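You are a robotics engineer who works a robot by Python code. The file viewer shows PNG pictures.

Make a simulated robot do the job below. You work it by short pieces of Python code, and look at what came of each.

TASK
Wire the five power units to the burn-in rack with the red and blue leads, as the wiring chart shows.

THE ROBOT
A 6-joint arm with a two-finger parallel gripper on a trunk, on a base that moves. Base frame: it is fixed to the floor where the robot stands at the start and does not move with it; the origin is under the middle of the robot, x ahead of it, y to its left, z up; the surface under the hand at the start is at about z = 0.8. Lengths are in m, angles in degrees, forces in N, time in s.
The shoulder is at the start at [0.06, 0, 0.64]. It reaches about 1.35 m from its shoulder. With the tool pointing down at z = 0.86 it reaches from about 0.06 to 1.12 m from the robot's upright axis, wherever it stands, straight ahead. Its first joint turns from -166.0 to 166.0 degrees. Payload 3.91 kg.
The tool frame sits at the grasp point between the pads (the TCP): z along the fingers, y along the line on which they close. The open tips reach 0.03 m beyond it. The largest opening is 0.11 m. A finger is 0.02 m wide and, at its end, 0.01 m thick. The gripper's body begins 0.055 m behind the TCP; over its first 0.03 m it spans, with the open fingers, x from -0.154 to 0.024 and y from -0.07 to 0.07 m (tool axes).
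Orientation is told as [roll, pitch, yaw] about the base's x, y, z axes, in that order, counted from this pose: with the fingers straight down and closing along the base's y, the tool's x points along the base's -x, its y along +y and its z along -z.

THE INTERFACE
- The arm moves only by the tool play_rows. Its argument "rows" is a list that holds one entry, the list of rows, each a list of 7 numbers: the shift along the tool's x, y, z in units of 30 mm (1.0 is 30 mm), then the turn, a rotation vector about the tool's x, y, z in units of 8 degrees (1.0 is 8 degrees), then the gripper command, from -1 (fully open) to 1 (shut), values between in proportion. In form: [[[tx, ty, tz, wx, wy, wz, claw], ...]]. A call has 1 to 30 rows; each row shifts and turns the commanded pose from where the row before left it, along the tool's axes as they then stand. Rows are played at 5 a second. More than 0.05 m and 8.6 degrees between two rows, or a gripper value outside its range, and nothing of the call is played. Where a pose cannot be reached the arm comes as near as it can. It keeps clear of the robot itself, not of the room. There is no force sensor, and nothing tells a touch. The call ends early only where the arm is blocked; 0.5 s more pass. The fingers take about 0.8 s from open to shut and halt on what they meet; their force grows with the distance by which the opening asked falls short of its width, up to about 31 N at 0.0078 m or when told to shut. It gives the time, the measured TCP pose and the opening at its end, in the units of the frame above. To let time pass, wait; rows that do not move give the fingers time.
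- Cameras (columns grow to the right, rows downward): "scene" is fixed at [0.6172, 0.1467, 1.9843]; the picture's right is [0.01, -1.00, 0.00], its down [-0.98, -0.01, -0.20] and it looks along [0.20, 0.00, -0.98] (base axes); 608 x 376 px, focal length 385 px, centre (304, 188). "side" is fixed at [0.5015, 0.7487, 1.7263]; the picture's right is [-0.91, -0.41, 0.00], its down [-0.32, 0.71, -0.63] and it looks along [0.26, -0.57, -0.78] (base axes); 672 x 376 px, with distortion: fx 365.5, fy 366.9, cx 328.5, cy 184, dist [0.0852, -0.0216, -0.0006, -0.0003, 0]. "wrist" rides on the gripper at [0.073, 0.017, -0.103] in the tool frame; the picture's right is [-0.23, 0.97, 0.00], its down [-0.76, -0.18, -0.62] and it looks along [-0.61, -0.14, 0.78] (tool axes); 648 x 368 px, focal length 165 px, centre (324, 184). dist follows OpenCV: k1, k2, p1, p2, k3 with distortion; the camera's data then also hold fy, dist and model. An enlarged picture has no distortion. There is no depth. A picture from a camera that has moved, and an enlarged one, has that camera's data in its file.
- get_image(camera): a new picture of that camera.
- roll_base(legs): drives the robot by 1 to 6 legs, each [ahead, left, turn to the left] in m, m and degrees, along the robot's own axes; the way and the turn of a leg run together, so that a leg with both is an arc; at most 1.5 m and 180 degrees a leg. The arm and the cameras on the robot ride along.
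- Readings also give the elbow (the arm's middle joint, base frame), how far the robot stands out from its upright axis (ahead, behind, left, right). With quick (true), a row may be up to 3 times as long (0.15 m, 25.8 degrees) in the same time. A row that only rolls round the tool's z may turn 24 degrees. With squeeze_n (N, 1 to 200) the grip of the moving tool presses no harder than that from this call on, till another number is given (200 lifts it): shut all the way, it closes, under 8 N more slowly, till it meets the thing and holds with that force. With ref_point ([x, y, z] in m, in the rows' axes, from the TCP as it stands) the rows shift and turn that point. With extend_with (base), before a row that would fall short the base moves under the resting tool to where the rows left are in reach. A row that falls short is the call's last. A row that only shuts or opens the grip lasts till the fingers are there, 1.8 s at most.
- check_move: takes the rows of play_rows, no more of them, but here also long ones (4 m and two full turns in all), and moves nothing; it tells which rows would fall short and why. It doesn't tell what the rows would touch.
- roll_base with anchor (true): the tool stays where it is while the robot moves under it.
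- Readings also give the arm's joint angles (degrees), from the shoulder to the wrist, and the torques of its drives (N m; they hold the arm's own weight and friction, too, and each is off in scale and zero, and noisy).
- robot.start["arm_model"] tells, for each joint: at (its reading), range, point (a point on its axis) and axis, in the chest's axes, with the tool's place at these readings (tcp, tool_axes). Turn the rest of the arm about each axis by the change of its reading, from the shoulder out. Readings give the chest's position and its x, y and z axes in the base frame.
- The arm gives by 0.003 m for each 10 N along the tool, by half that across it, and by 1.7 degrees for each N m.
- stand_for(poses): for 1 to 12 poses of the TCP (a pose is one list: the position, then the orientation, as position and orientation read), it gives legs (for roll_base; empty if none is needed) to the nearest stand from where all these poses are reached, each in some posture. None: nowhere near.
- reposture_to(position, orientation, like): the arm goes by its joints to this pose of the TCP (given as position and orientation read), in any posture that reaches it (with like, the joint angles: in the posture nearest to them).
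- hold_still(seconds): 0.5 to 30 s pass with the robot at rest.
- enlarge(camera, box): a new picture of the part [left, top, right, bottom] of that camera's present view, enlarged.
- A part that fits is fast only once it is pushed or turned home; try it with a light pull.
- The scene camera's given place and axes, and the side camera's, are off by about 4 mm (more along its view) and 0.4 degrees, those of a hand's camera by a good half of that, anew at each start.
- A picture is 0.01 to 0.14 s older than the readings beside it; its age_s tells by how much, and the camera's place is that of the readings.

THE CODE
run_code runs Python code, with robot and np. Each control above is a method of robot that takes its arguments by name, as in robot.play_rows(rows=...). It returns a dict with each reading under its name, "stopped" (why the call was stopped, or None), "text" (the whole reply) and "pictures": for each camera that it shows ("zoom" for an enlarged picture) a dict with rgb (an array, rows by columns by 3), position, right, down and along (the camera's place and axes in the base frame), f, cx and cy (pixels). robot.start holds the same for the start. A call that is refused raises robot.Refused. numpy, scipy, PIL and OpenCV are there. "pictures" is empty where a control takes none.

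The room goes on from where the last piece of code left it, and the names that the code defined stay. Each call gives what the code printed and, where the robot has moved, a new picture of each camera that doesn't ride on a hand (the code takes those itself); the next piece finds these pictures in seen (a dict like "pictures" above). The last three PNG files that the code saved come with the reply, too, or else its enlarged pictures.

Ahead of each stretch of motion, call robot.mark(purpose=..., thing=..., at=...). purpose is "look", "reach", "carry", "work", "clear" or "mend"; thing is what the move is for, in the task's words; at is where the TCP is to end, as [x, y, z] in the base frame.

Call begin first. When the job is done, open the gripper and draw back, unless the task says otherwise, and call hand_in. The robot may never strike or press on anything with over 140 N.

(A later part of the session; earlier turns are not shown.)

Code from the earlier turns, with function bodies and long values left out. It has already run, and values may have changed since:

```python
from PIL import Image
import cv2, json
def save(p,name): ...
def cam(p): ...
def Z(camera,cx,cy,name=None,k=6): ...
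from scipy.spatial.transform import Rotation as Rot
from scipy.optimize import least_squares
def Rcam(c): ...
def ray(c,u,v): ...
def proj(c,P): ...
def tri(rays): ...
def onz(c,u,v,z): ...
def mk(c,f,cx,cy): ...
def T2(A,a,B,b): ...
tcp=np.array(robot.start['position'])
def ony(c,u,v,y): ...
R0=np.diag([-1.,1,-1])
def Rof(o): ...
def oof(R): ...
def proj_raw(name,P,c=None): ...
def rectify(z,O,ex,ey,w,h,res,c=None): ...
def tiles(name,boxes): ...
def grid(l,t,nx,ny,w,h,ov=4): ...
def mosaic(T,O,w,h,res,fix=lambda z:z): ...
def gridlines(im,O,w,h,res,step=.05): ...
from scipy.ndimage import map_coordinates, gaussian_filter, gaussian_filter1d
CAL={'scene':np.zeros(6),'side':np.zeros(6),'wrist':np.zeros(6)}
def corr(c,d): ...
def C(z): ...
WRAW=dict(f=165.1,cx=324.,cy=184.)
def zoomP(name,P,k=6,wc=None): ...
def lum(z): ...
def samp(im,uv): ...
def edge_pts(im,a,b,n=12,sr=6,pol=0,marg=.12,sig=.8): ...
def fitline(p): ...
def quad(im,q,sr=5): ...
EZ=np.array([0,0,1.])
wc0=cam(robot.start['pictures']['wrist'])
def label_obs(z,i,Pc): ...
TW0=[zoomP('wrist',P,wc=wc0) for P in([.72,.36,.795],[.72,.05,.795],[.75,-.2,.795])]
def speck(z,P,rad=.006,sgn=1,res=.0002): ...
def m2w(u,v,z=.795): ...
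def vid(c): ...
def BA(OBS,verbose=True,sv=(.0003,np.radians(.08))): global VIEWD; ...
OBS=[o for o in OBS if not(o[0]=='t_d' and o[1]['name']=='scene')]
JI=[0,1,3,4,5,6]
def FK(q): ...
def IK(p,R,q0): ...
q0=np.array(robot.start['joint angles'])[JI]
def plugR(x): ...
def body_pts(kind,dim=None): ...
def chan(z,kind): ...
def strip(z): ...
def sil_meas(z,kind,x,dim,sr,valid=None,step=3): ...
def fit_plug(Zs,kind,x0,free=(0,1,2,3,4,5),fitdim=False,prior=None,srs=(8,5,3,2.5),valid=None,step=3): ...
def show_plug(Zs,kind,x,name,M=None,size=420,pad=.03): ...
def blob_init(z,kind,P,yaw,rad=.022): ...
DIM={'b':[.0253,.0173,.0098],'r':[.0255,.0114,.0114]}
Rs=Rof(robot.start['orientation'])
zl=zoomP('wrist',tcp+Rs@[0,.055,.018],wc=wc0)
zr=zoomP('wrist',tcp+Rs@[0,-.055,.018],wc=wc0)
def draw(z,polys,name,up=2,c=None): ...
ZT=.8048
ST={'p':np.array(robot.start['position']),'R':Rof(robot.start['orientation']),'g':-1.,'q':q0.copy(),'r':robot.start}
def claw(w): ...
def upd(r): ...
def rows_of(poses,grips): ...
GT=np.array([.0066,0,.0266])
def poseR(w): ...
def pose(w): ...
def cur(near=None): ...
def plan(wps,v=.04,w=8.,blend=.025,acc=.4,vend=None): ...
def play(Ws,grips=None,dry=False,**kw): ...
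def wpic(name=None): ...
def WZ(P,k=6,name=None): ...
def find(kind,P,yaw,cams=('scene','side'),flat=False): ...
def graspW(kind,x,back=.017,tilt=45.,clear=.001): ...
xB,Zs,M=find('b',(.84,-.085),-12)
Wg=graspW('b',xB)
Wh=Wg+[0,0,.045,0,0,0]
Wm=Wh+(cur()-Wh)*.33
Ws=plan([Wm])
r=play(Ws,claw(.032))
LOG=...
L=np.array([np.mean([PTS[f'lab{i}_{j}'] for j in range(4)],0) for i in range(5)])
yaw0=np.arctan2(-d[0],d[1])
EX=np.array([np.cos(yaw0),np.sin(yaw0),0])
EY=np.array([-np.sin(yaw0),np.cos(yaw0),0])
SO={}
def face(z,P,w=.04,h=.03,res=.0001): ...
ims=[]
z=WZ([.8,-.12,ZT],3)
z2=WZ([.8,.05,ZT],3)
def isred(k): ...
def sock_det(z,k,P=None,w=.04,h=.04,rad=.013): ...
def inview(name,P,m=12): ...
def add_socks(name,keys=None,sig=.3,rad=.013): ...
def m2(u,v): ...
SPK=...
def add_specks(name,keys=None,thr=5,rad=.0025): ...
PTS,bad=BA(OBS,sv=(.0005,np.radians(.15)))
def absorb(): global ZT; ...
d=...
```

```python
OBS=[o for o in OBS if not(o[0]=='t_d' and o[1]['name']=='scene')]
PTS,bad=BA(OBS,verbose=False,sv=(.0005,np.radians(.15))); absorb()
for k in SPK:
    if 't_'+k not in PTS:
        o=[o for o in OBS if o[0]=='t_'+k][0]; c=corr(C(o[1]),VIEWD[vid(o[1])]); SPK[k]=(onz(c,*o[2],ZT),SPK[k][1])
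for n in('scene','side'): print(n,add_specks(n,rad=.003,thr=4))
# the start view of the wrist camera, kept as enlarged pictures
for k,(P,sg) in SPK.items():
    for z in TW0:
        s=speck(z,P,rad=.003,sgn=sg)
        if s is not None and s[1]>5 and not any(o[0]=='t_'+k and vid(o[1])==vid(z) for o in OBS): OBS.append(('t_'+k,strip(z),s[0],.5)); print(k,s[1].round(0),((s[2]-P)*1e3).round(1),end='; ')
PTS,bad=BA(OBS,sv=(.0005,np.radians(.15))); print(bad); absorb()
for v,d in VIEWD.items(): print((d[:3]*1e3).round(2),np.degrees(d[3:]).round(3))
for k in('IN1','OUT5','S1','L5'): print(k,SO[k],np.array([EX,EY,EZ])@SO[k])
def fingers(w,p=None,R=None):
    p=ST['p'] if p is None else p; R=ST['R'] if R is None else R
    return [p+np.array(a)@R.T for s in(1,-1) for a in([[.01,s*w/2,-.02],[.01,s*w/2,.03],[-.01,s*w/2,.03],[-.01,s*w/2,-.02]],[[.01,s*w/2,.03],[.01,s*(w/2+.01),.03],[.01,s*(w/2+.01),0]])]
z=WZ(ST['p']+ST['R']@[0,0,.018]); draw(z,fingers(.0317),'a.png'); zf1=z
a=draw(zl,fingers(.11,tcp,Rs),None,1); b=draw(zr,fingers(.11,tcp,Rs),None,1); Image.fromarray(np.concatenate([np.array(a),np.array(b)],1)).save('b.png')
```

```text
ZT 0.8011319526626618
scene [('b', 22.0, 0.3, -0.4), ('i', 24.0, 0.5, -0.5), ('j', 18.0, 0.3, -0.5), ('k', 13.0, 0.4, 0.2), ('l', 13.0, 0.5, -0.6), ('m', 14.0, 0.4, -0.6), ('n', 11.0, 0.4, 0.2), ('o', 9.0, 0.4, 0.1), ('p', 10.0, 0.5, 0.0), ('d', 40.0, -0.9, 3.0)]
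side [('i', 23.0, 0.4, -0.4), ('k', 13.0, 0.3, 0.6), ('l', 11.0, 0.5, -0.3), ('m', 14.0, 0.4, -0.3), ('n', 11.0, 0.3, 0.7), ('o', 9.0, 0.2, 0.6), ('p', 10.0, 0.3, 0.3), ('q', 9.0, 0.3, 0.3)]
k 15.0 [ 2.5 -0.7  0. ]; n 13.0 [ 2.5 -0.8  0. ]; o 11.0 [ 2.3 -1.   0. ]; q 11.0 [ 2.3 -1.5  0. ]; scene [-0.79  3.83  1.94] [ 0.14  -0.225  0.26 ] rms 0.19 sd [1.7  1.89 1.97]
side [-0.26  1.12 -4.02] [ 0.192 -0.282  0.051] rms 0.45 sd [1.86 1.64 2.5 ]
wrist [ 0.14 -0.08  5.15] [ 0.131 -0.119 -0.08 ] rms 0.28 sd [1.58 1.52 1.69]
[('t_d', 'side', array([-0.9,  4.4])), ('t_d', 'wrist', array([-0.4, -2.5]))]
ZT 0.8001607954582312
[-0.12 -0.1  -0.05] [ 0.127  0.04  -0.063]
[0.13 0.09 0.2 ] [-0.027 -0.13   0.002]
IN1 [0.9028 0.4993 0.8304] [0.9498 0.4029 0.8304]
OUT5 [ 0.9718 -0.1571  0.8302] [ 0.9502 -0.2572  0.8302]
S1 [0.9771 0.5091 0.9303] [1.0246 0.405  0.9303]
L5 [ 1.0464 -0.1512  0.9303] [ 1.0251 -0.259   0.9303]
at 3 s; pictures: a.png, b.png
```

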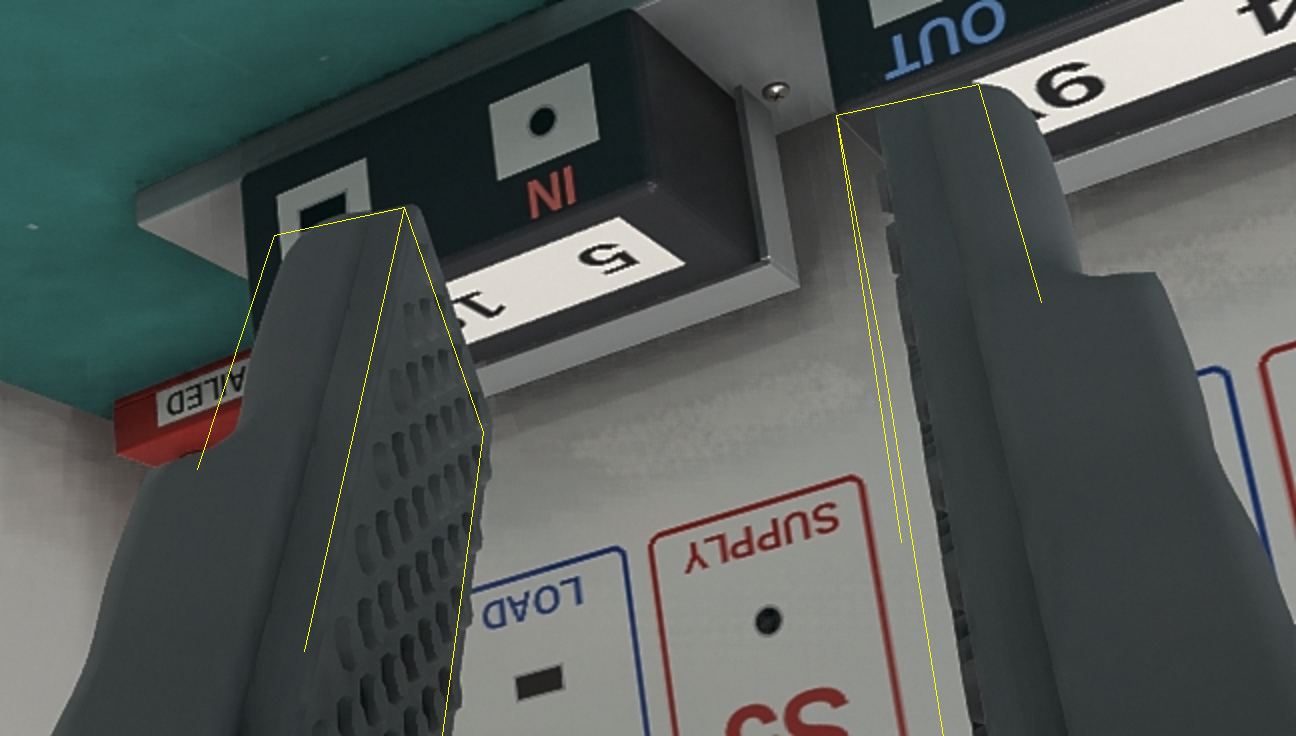

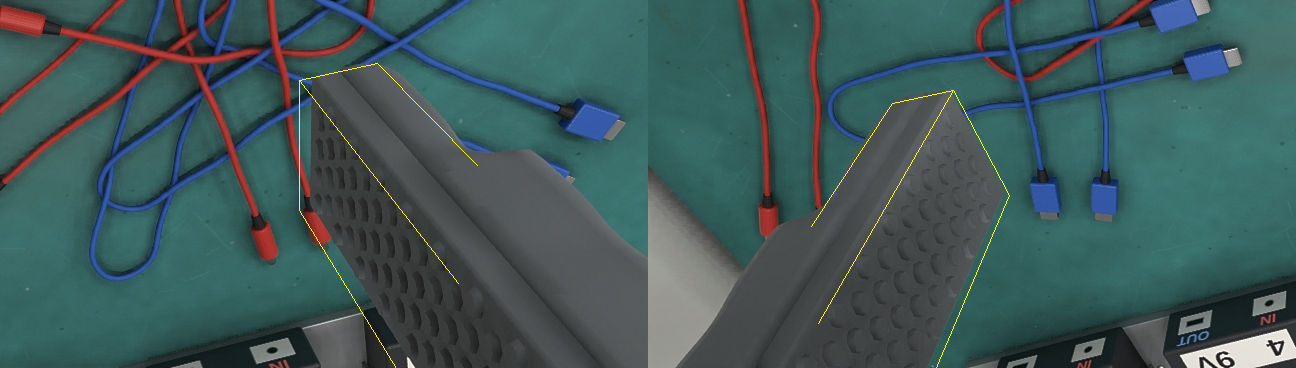

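```python
OBS=[o for o in OBS if o[0]!='t_d']; del SPK['d']
PTS,bad=BA(OBS,sv=(.0005,np.radians(.15))); print(bad); absorb()
# nominal camera in the tool frame
def mount():
    Rm=Rot.from_matrix(np.array([Rof(l[1]).T@Rcam(l[2]).T for l in LOG])).mean().as_matrix()
    pm=np.mean([Rof(l[1]).T@(l[2]['position']-np.array(l[0])) for l in LOG],0); return pm,Rm
PM=np.array([.0733,.0172,-.1032]); RM=mount()[1]
def tool_from(cn):   # cn: nominal camera (with view correction)
    R=Rcam(cn).T@RM.T; return np.array(cn['position'])-R@PM,R
p,R=tool_from(corr(ST['wc'],VIEWD[vid(ST['wc'])])); print((p-ST['p'])*1e3,oof(R)); ST['p'],ST['R']=p,R
print(cur()-Wm)
_C=C
def C(z):
    c=corr(z,CAL[z['name']])
    if z['name']=='wrist' and vid(z) in VIEWD: c=corr(c,VIEWD[vid(z)])
    return c
xB,Zs,M=find('b',(.84,-.085),-15,cams=('wrist','side'))
Wg=graspW('b',xB); Wh=Wg+[0,0,.035,0,0,0]
r=play(plan([Wh+[-.015,.01,.03,0,0,0],Wh]))
wpic('a.png'); LOG.append((ST['r']['position'],ST['r']['orientation'],ST['wc'],ST['r']['joint angles']))
print(ST['R'].T@(ST['wc']['position']-ST['p']), Rcam(ST['wc'])@ST['R'])
print(add_socks('wrist',sig=.25)); print(add_specks('wrist'))
PTS,bad=BA(OBS,sv=(.0005,np.radians(.15))); print(bad); absorb()
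for v,d in VIEWD.items(): print((d[:3]*1e3).round(2),np.degrees(d[3:]).round(3))
z=WZ(xB[:3],name='b.png')
```

```text
scene [-0.79  2.16  1.64] [-0.001 -0.235  0.197] rms 0.08 sd [1.7  1.9  1.98]
side [-0.36 -0.41 -4.88] [ 0.108 -0.221 -0.099] rms 0.08 sd [1.87 1.67 2.52]
wrist [0.07 0.36 4.42] [ 0.207 -0.108 -0.123] rms 0.09 sd [1.59 1.53 1.69]
[]
ZT 0.8003804121236681
[-0.5869  1.5618  0.0079] [ -0.1235 -35.8147 -12.0498]
[-0.0025 -0.0007  0.002   0.0635 -0.1852 -0.0801]
b [ 0.8463 -0.0855  0.8055] [-14.6   1.4   0.5] res 0.17 130
t 5.2 pos [0.8189, -0.0789, 0.8641] ori [0.3, -45.0, -15.0] open 0.0317 q [  4.   6. 111. -23.  19.  30.] stopped None
  err mm [ 2.7 -1.2 -0.6] deg [-0.15  0.    0.21]
[ 0.0729  0.0178 -0.1035] [[-0.2264  0.974  -0.0004]
 [-0.7626 -0.1776 -0.622 ]
 [-0.606  -0.1405  0.783 ]]
[('OUT3', -1.7, 0.7), ('L3', -1.7, 0.3), ('IN4', -1.2, 0.6), ('OUT4', -0.9, 0.6), ('OUT5', -0.3, 0.4)]
[('b', 23.0, 1.4, -1.1), ('i', 28.0, 1.2, -0.8), ('j', 16.0, 1.3, -1.1), ('l', 12.0, 1.2, -1.0), ('m', 14.0, 1.3, -1.0), ('o', 10.0, 1.8, -0.4), ('p', 11.0, 2.0, -0.6), ('q', 9.0, 1.6, -0.9)]
scene [-0.73  2.59  0.18] [ 0.036 -0.237  0.204] rms 0.08 sd [1.69 1.78 1.6 ]
side [-0.   -0.65 -6.13] [ 0.12  -0.245 -0.072] rms 0.09 sd [1.77 1.58 2.27]
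wrist [0.03 0.61 3.61] [ 0.168 -0.092 -0.12 ] rms 0.08 sd [1.57 1.43 1.5 ]
[]
ZT 0.8010011145073999
[ 0.04 -0.09 -0.03] [ 0.167  0.008 -0.077]
[-0.05  0.34  0.6 ] [-0.015 -0.116  0.012]
[ 0.01 -0.21 -0.47] [-0.024  0.038 -0.027]
at 5 s; pictures: scene, side, a.png, b.png
```

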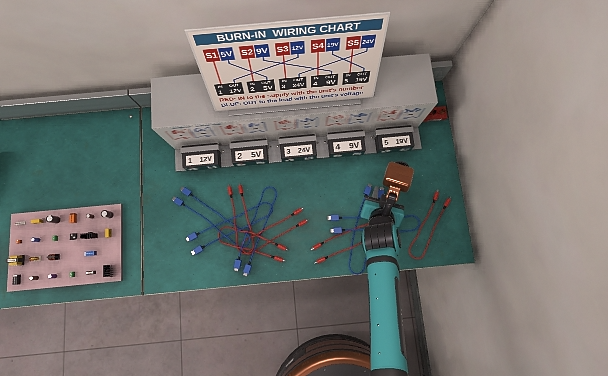

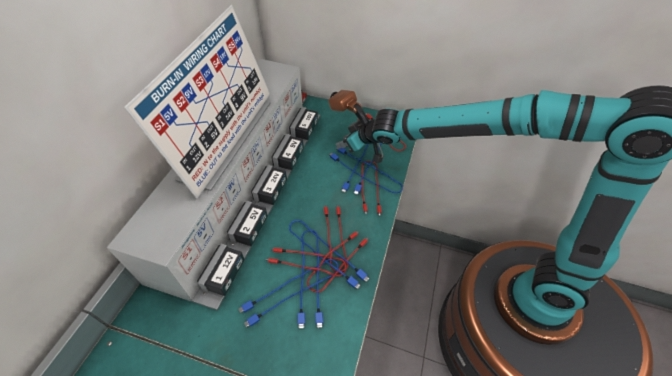

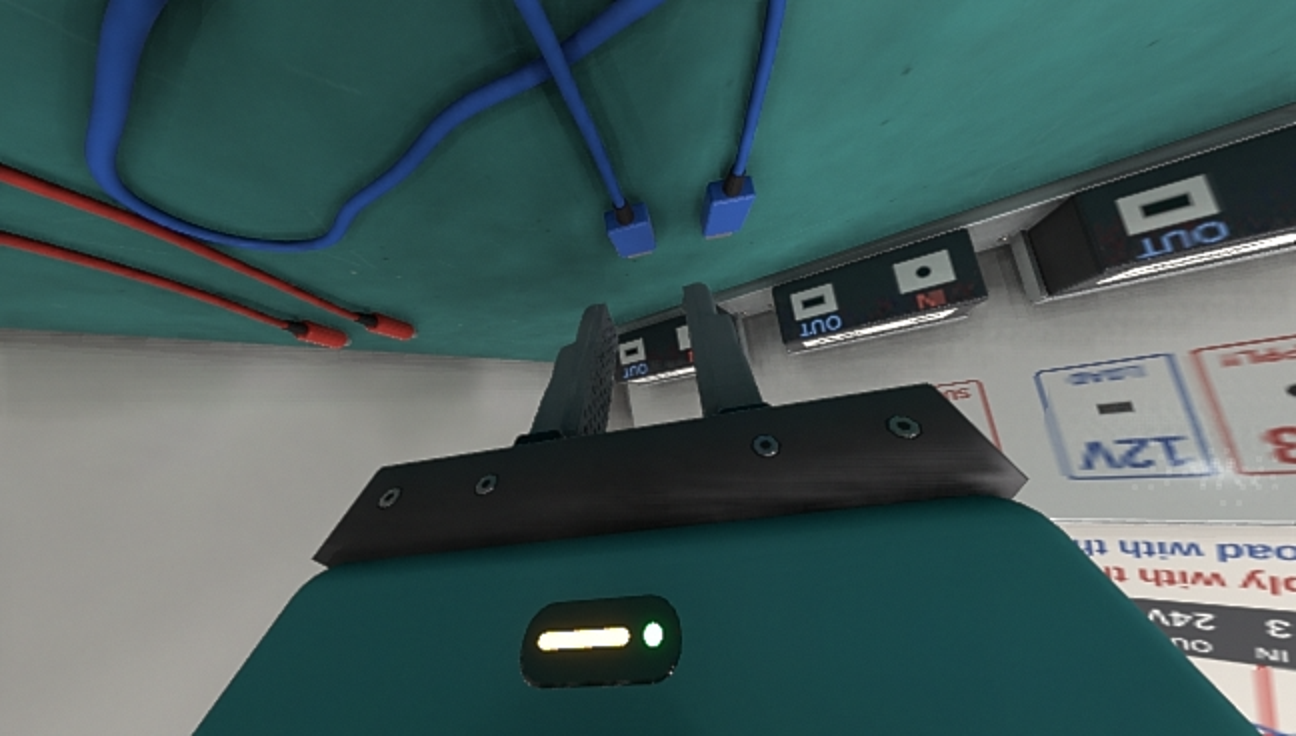

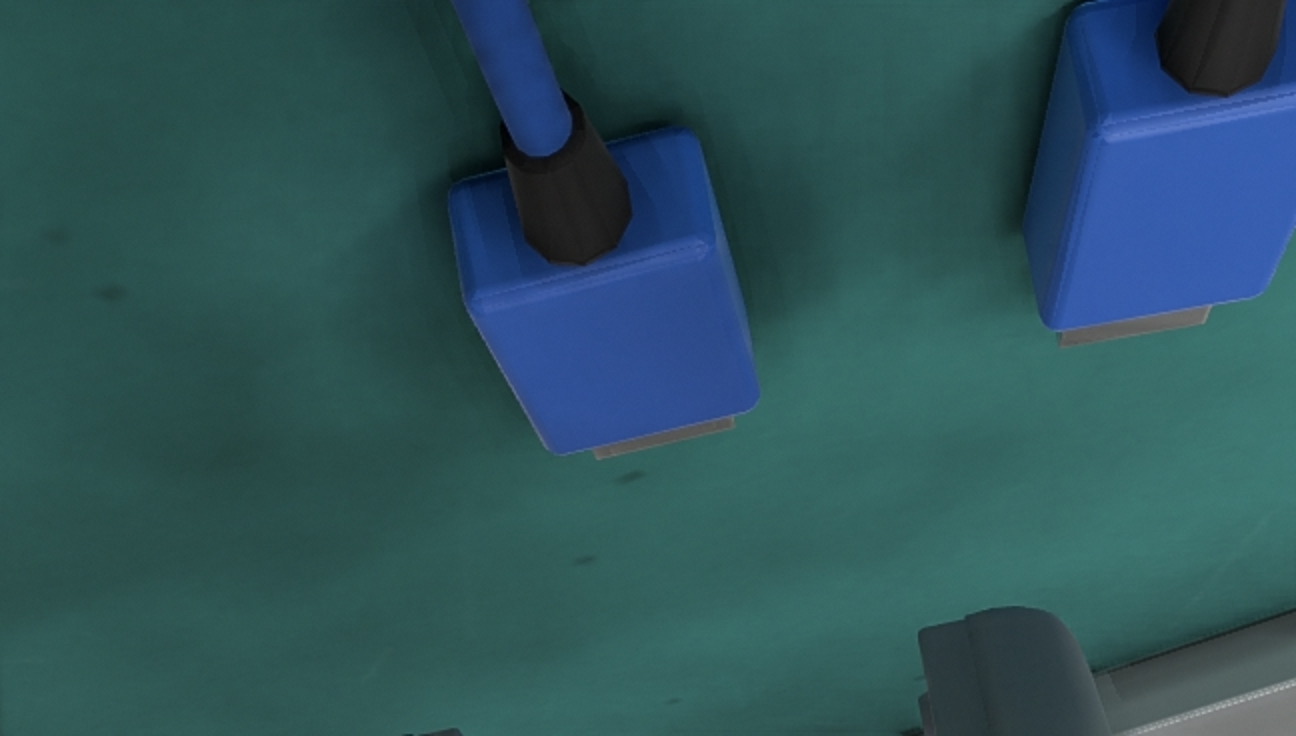

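```python
RM=mount()[1]
def set_from_view():
    p,R=tool_from(corr(corr(ST['wc'],np.zeros(6)),np.zeros(6)))
    c=C(dict(ST['wc'],name='wrist')); d=CAL['wrist']
    Rn=Rcam(c).T@Rot.from_rotvec(d[3:]).as_matrix().T; pn=c['position']-Rn@d[:3]
    R=Rn@RM.T; ST['p'],ST['R']=pn-R@PM,R
set_from_view(); print('visual err',(cur()-Wh)*[1e3,1e3,1e3,1,1,1])
zw=WZ(xB[:3])
x,d,e,n,M=fit_plug([zw]+Zs,'b',xB,fitdim=True,srs=(14,8,4,2.5)); print(x[:3],np.degrees(x[3:]),d*1e3,e,n)
x1,d1,e,n,M1=fit_plug([zw],'b',x,free=(0,1,3),fitdim=True,srs=(4,2.5)); print(x1[:3],np.degrees(x1[3:]),d1*1e3,e,n)
DIM['b']=list(d); show_plug([zw]+Zs,'b',x,'a.png',M,size=500,pad=.022)
z=WZ(ST['p']+ST['R']@[0,0,.018]); draw(z,fingers(.0338),'b.png')
```

```text
visual err [ 2.4863 -0.2103 -0.3272 -0.0747 -0.0567  0.1538]
[ 0.8466 -0.0858  0.8061] [-14.8094   1.1146   0.224 ] [25.384  17.6577  9.5888] 0.1385778404807349 285
[ 0.8466 -0.0858  0.8061] [-14.8447   1.1146   0.224 ] [25.4124 17.6861  9.5747] 0.10781777066538971 155
at 5 s; pictures: a.png, b.png
```

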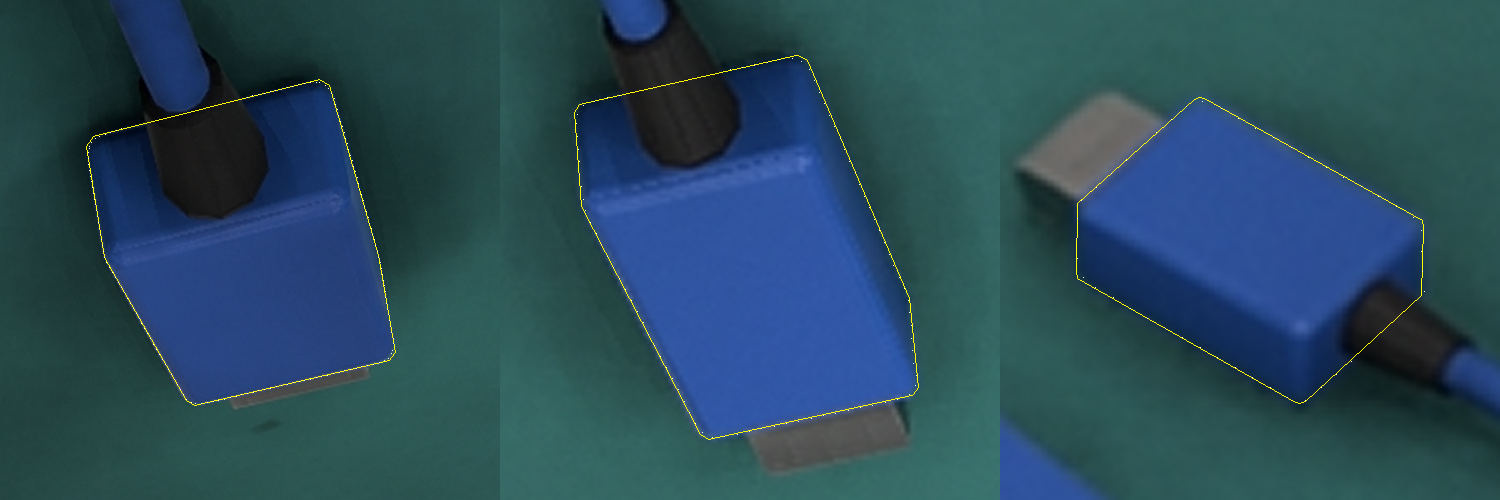

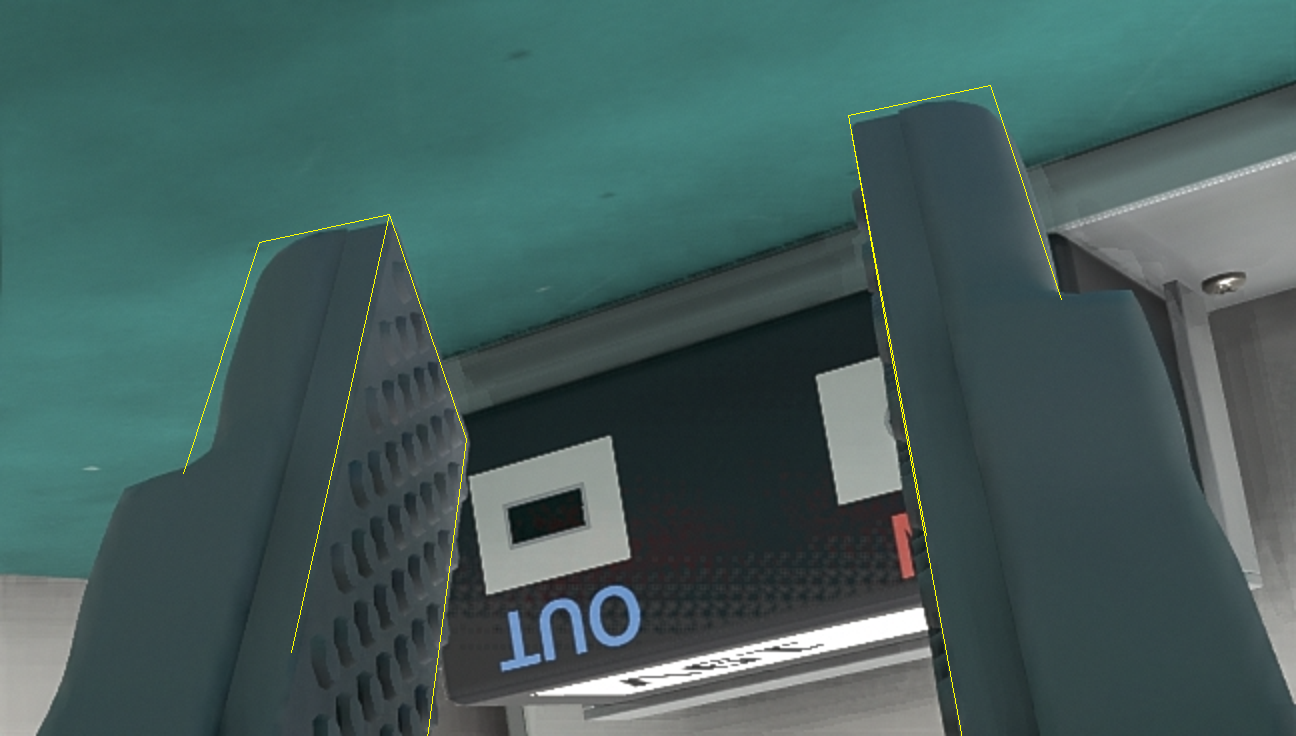

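```python
def locate(specks=True,show=True,keys=None):
    wpic(); r=ST['r']; v=vid(ST['wc'])
    if v not in VIEWD:
        LOG.append((r['position'],r['orientation'],ST['wc'],r['joint angles']))
        n0=len(OBS); add_socks('wrist',keys=keys,sig=.25,rad=.004)
        if specks: add_specks('wrist',thr=7,rad=.002)
        ob=OBS[n0:]; P=[SO[o[0]] if o[0] in SO else SPK[o[0][2:]][0] for o in ob]; cs=[corr(o[1],CAL['wrist']) for o in ob]
        sg=np.r_[[.0006]*3,[np.radians(.15)]*3]
        def res(x,raw=False):
            e=np.array([(proj(corr(c,x*sg),p)-o[2])/(1 if raw else o[3]*1.5) for c,p,o in zip(cs,P,ob)]).ravel()
            return e if raw else np.r_[e/(1+(e/2)**2)**.35,x]
        s=least_squares(res,np.zeros(6)); VIEWD[v]=s.x*sg; e=res(s.x,True).reshape(-1,2)
        for o,ee in zip(ob,e):
            if np.abs(ee).max()>2: OBS[:]=[q for q in OBS if q is not o]
        if show: print('  located by',[o[0] for o in ob],'max res',np.abs(e).max().round(1) if len(e) else None,(VIEWD[v][:3]*1e3).round(1),np.degrees(VIEWD[v][3:]).round(2))
    set_from_view()
def E(W): return ((cur()-W)*[1e3,1e3,1e3,1,1,1]).round(2)
xB=x
Wg=graspW('b',xB,clear=.0006)
Ws=plan([Wg],v=.02); r=play(Ws)
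locate(); print('visual err',E(Wg))
z=WZ(xB[:3],name='a.png')
```

```text
t 6.4 pos [0.8154, -0.0779, 0.829] ori [0.3, -45.0, -15.0] open 0.0317 q [  4.   7. 114. -28.  16.  35.] stopped None
  err mm [-1.1  0.  -0.9] deg [0.02 0.   0.21]
  located by ['OUT3', 'L3', 'IN4', 'OUT4', 'OUT5', 't_b', 't_j', 't_l', 't_m', 't_o', 't_p'] max res 0.4 [-0.7 -0.  -0.4] [ 0.   -0.1   0.07]
visual err [-0.66  0.18 -0.31  0.08 -0.04  0.15]
at 6 s; pictures: scene, side, a.png
```

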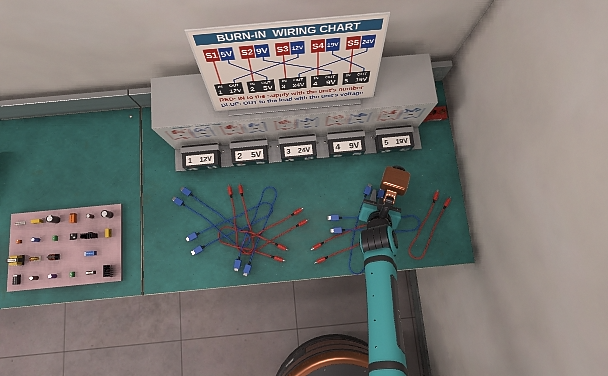

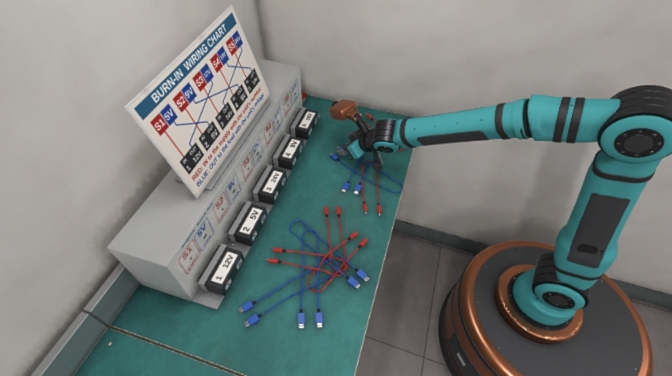

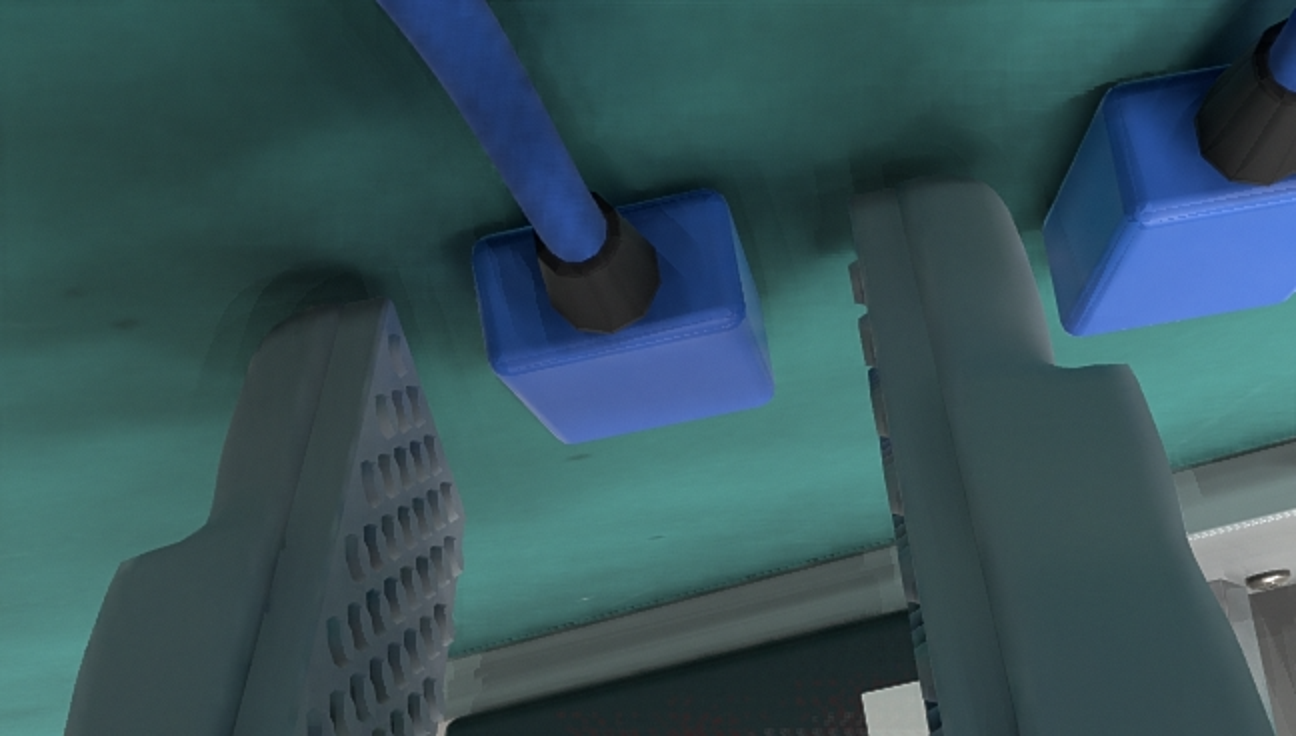

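```python
d=SO['IN1']-SO['IN5']+SO['S1']-SO['S5']; yaw0=np.arctan2(-d[0],d[1]); YAW=np.degrees(yaw0); print(YAW)
EX=np.array([np.cos(yaw0),np.sin(yaw0),0]);EY=np.array([-np.sin(yaw0),np.cos(yaw0),0])
def preW(k,gap=.038,back=.017,tilt=45.,yaw=None): return np.r_[SO[k]-EX*(gap+back)+EZ*.0003,YAW if yaw is None else yaw,tilt,0]
def rel(x): return ST['R'].T@(x[:3]-ST['p']),ST['R'].T@plugR(x)
def absx(h): return np.r_[ST['p']+ST['R']@h[0],Rot.from_matrix(ST['R']@h[1]).as_euler('ZYX')]
HELD=rel(xB)
Wp=preW('OUT5'); W0=cur()
robot.mark(purpose='carry',thing='blue lead plug to unit 5 OUT',at=[float(v) for v in pose(preW('OUT5',0))[0]])
Ws=plan([W0+[0.004,0,.03,0,0,0],Wp-np.r_[EX*.02,0,0,0]+[0,0,.005,0,0,0],Wp],v=.03)
Ws=np.r_[[W0],Ws]
r=play(Ws,1.0)
locate(); print('visual err',E(Wp))
x=absx(HELD); z=WZ(x[:3],name='a.png'); wpic('b.png')
```

```text
6.055557872643241
t 9.6 pos [0.9003, -0.1629, 0.8547] ori [0.0, -45.4, 6.0] open 0.017 q [ 14.  15. 100.  36.  25. -49.] stopped None
  err mm [-1.8  1.3  0. ] deg [-0.06  0.4   0.  ]
  located by ['S3', 'L3', 'IN4', 'OUT4', 'S4', 'IN5', 't_b', 't_i', 't_l', 't_m', 't_p', 't_q'] max res 0.3 [ 0.3 -0.8  0.1] [-0.   -0.07  0.06]
visual err [-0.83  0.3   1.12 -0.09  0.39 -0.07]
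at 10 s; pictures: scene, side, a.png, b.png
```

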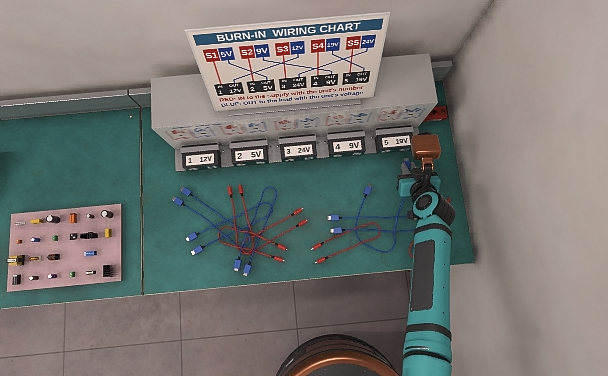

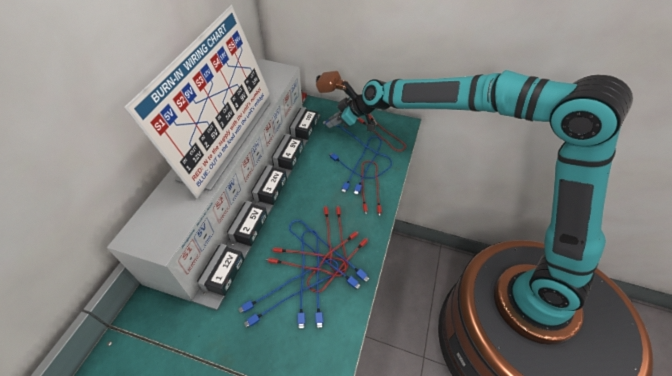

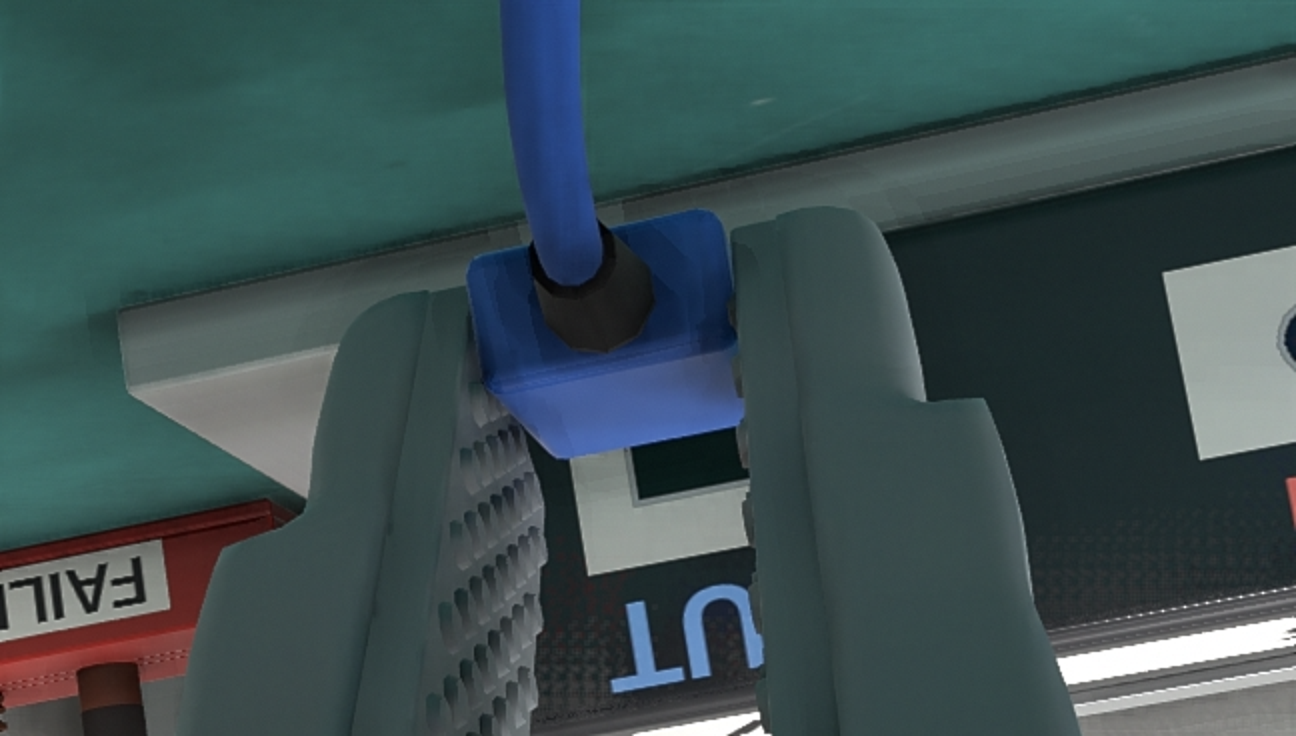

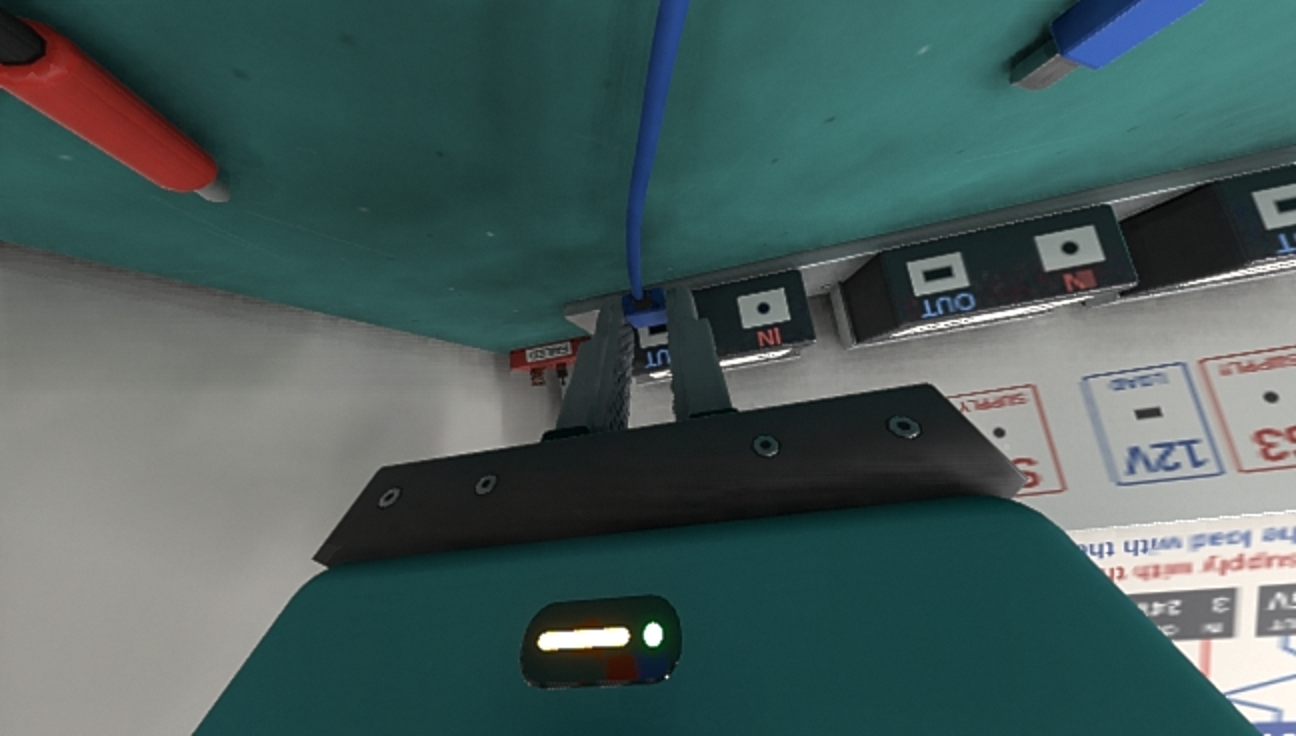

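```python
def finger_hit(camp,P,w,marg=.0006):
    a=ST['R'].T@(camp-ST['p']); b=ST['R'].T@(P-ST['p']); t=np.linspace(.7,.999,200)[:,None]; X=a+(b-a)*t
    return np.any((np.abs(X[:,0])<.01+marg)&(X[:,2]<.03+marg)&(np.abs(X[:,1])>w/2-marg)&(np.abs(X[:,1])<w/2+.013)&(X[:,1]*a[1]>0))
def fit_held(kind,name='a.png',cams=('wrist',),sig=None):
    x0=absx(HELD); w=DIM[kind][1]
    # the jaws centre and square the plug
    h=rel(x0); p=h[0].copy(); p[1]=Y0; f=h[1][:,0].copy(); f[1]=0; f/=np.linalg.norm(f); yv=np.array([0,1.,0]); x0=absx((p,np.c_[f,yv,np.cross(f,yv)]))
    Zs=[zoomP(n,x0[:3]-plugR(x0)[:,0]*.012,wc=ST['wc']) for n in cams]
    val=lambda z,P,B: not finger_hit(C(z)['position'],P,w)
    x,d,e,n,M=fit_plug(Zs,kind,x0,prior=(x0,np.array(sig or [.0004,.0004,.001,.006,.04,.006])),valid=val,srs=(12,6,3,2.5))
    h=rel(x); print('  held: tool pos',(h[0]*1e3).round(2),'shift',((h[0]-HELD[0])*1e3).round(1),'ypr',(np.degrees(x[3:])-[YAW,0,0]).round(2),'res',round(e,2),n)
    if name: show_plug(Zs,kind,x,name,M,size=600,pad=.02)
    return x
def off(x,k): d=x[:3]-SO[k]; return (np.array([EX,EY,EZ])@d*1e3).round(2)
Y0=0.
x=fit_held('b'); print(off(x,'OUT5'))
def sockpoly(k):
    if isred(k): a=np.linspace(0,2*np.pi,30); return SO[k]+.0033*(np.outer(np.cos(a),EY)+np.outer(np.sin(a),EZ))
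    return SO[k]+np.array([sy*.00665*EY+sz*.0029*EZ for sy,sz in[(1,1),(1,-1),(-1,-1),(-1,1),(1,1)]])
draw(WZ(SO['OUT5']),[sockpoly('OUT5'),sockpoly('IN5')],'b.png')
zs=zoomP('side',x[:3]); draw(zs,[x[:3],SO['OUT5']],'c.png')
```

```text
held: tool pos [-6.58  0.34 38.9 ] shift [-0.6  0.4 -0.2] ypr [-0.15  0.93  0.22] res 0.19 99
[-37.78   0.7    2.16]
at 10 s; pictures: a.png, b.png, c.png
```

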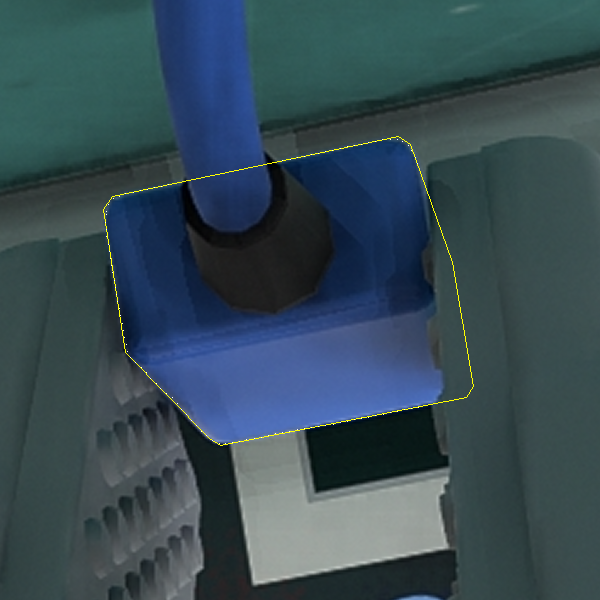

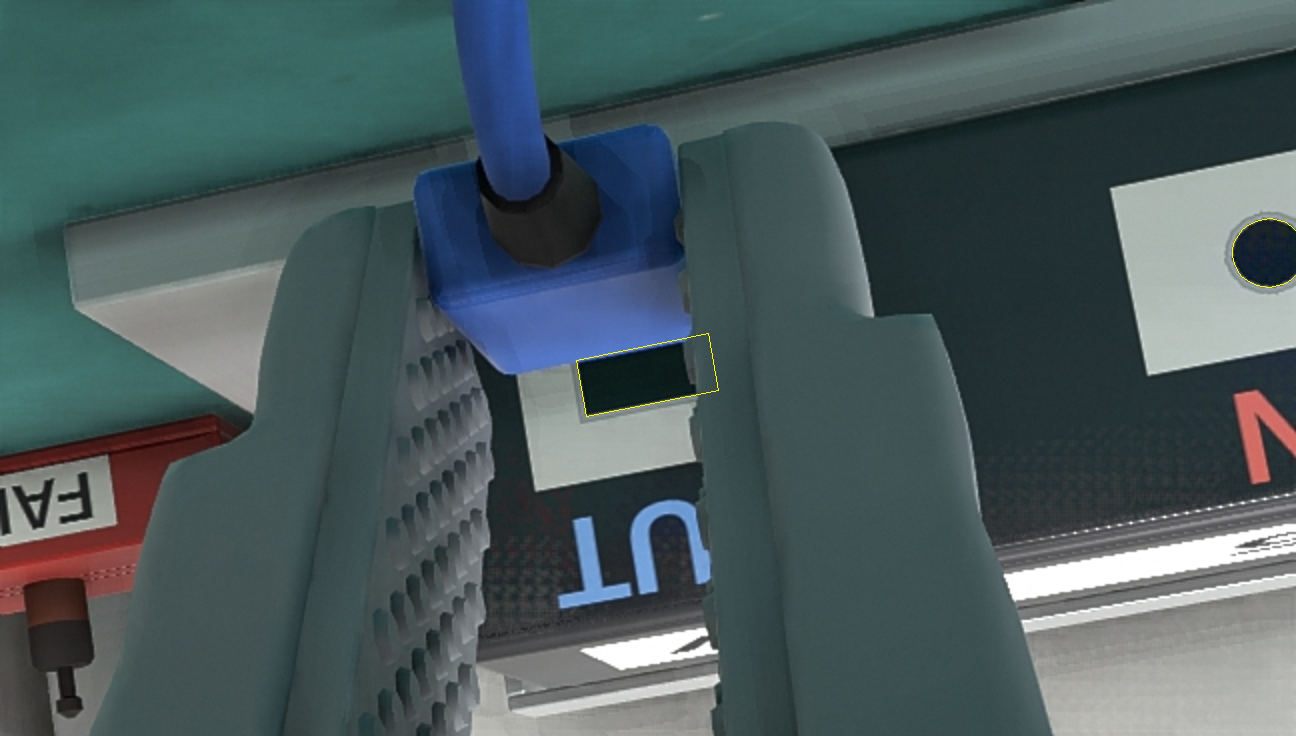

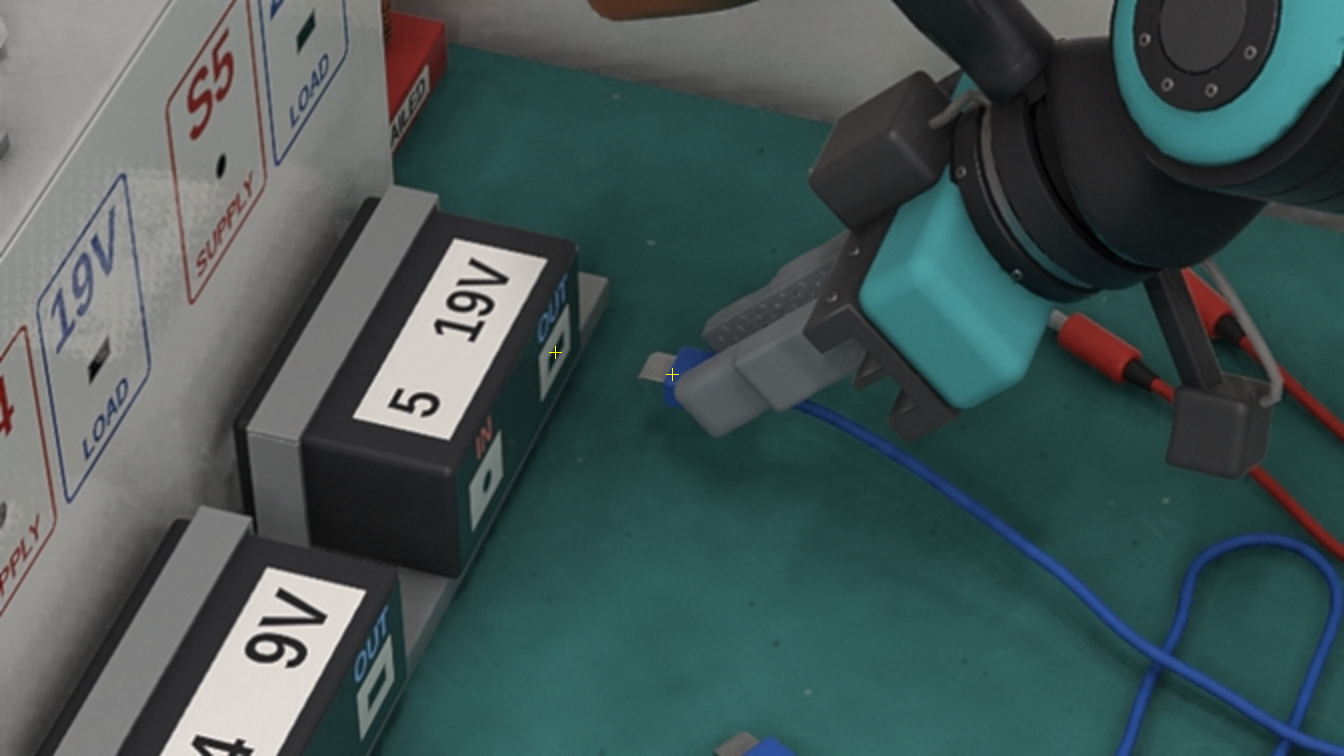

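```python
HELD=rel(x); Y0=.0003
def Wof(p,R,near=None):
    y,r,pi=Rot.from_matrix(R@R0).as_euler('ZXY',degrees=True); ref=ST.get('yaw',0) if near is None else near; y=(y-ref+180)%360-180+ref
    return np.r_[p+R@GT,y,-pi,r]
def toW(k,gap,dy=0,dz=0,near=None):
    Rk=np.c_[EX,EY,EZ]
    if isred(k):
        f=HELD[1][:,0]; yv=np.array([0,1.,0])-f*f[1]; yv/=np.linalg.norm(yv); Rh=np.c_[f,yv,np.cross(f,yv)]
    else: Rh=HELD[1]
    R=Rk@Rh.T; P=SO[k]-EX*gap+EY*dy+EZ*dz
    return Wof(P-R@HELD[0],R,near=YAW if near is None else near)
W1=toW('OUT5',.013)
r=play(plan([W1],v=.015))
locate(specks=False); print('visual err',E(W1))
x=fit_held('b'); print(off(x,'OUT5'))
zs=zoomP('side',x[:3]); draw(zs,[x[:3],SO['OUT5'],x[:3]+np.array([[0,.006,.00225],[.009,.006,.00225],[.009,-.006,.00225],[0,-.006,.00225]])@plugR(x).T],'c.png')
```

```text
t 10.8 pos [0.9243, -0.163, 0.8535] ori [-0.7, -46.1, 6.5] open 0.017 q [ 14.  17.  98.  36.  24. -48.] stopped None
  err mm [-1.4 -1.1  0.3] deg [-0.12 -0.22 -0.2 ]
  located by ['L3', 'IN4', 'OUT4', 'S4', 'IN5'] max res 0.2 [ 1.3 -0.2 -0. ] [ 0.   -0.07 -0.09]
visual err [ 0.05 -0.01  0.28 -0.09 -0.29 -0.2 ]
  held: tool pos [-6.62  0.36 38.92] shift [-0.  0.  0.] ypr [-0.03  0.16 -0.22] res 0.16 99
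[-12.9   -0.02   0.2 ]
at 11 s; pictures: scene, side, a.png, c.png
```

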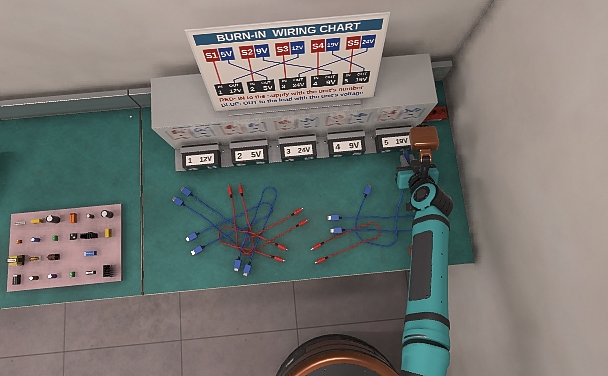

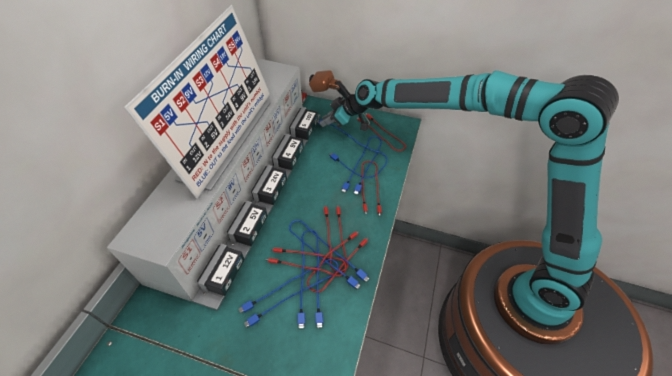

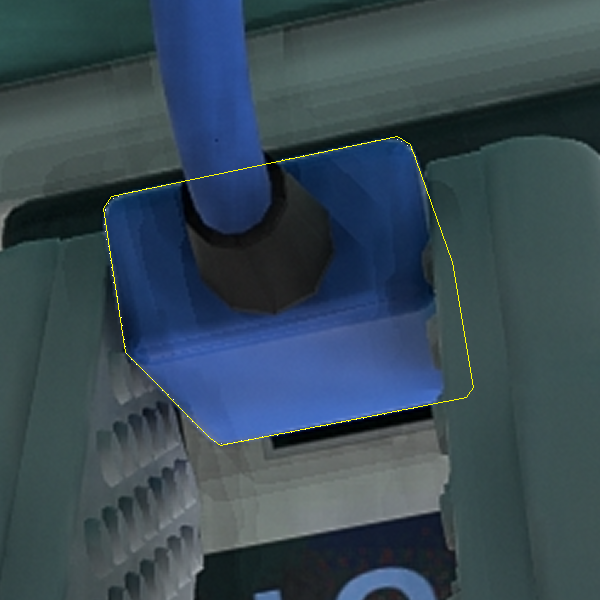

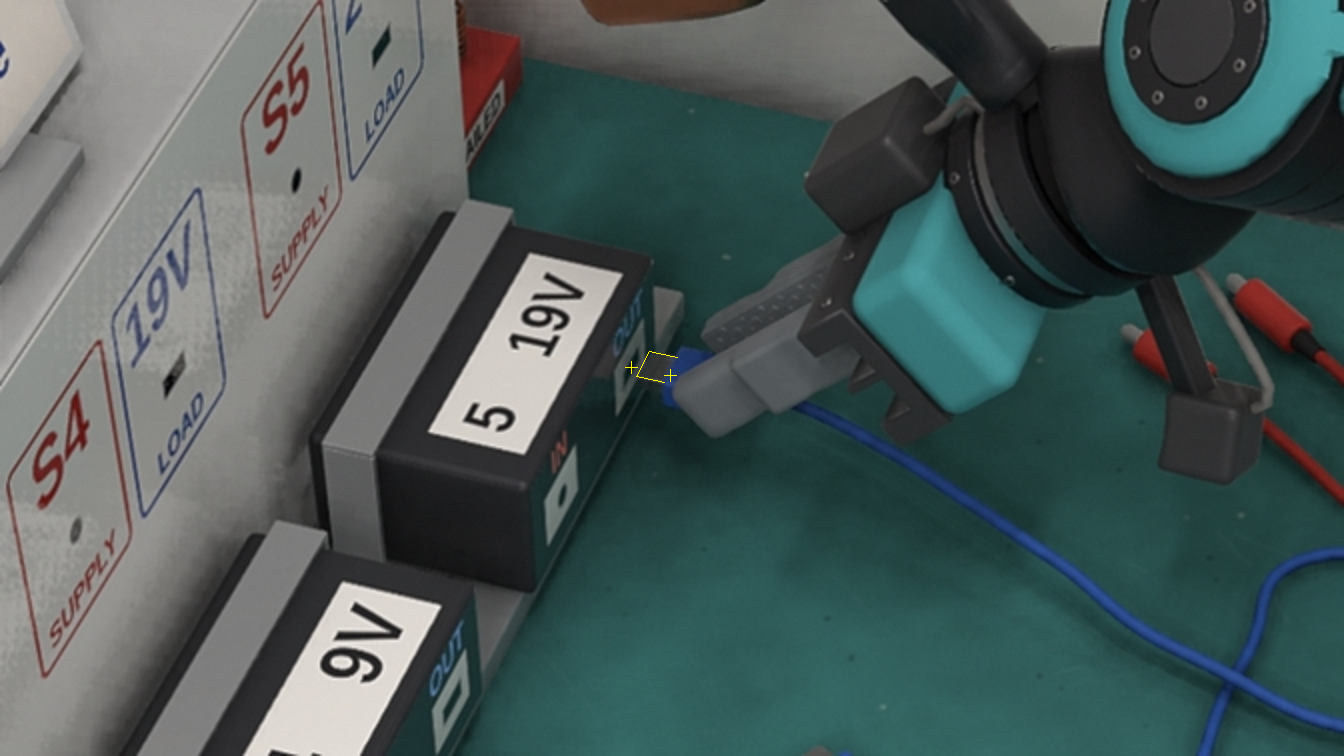

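```python
HELD=rel(x)
robot.mark(purpose='work',thing='push blue plug into unit 5 OUT',at=[float(v) for v in pose(toW('OUT5',0))[0]])
tq0=np.array(ST['r']['joint torques'])
W2=toW('OUT5',-.003)
r=play(plan([W2],v=.004,acc=1))
print(np.array(r['joint torques'])-tq0)
locate(specks=False); print('visual err',E(W2))
x=fit_held('b'); print(off(x,'OUT5'))
zs=zoomP('side',x[:3]); draw(zs,[],'c.png')
```

```text
t 12.1 pos [0.938, -0.1609, 0.8527] ori [-0.3, -45.8, 6.4] open 0.017 q [ 14.  19.  96.  34.  25. -46.] stopped None
  err mm [-3.7 -0.5 -0.6] deg [ 0.13 -0.39  0.05]
[-1.1  -1.03  0.06 -4.91  0.52 -1.54  0.08]
  located by ['L3', 'IN4', 'OUT4', 'S4', 'IN5'] max res 0.1 [-0.4  0.   0.8] [ 0.01 -0.04 -0.01]
visual err [-2.92 -0.39  0.34  0.02 -0.45 -0.07]
  held: tool pos [-6.62  0.32 38.96] shift [-0. -0.  0.] ypr [-0.06  0.49 -0.21] res 0.13 99
[ 0.09 -0.12  0.17]
at 12 s; pictures: scene, side, a.png, c.png
```

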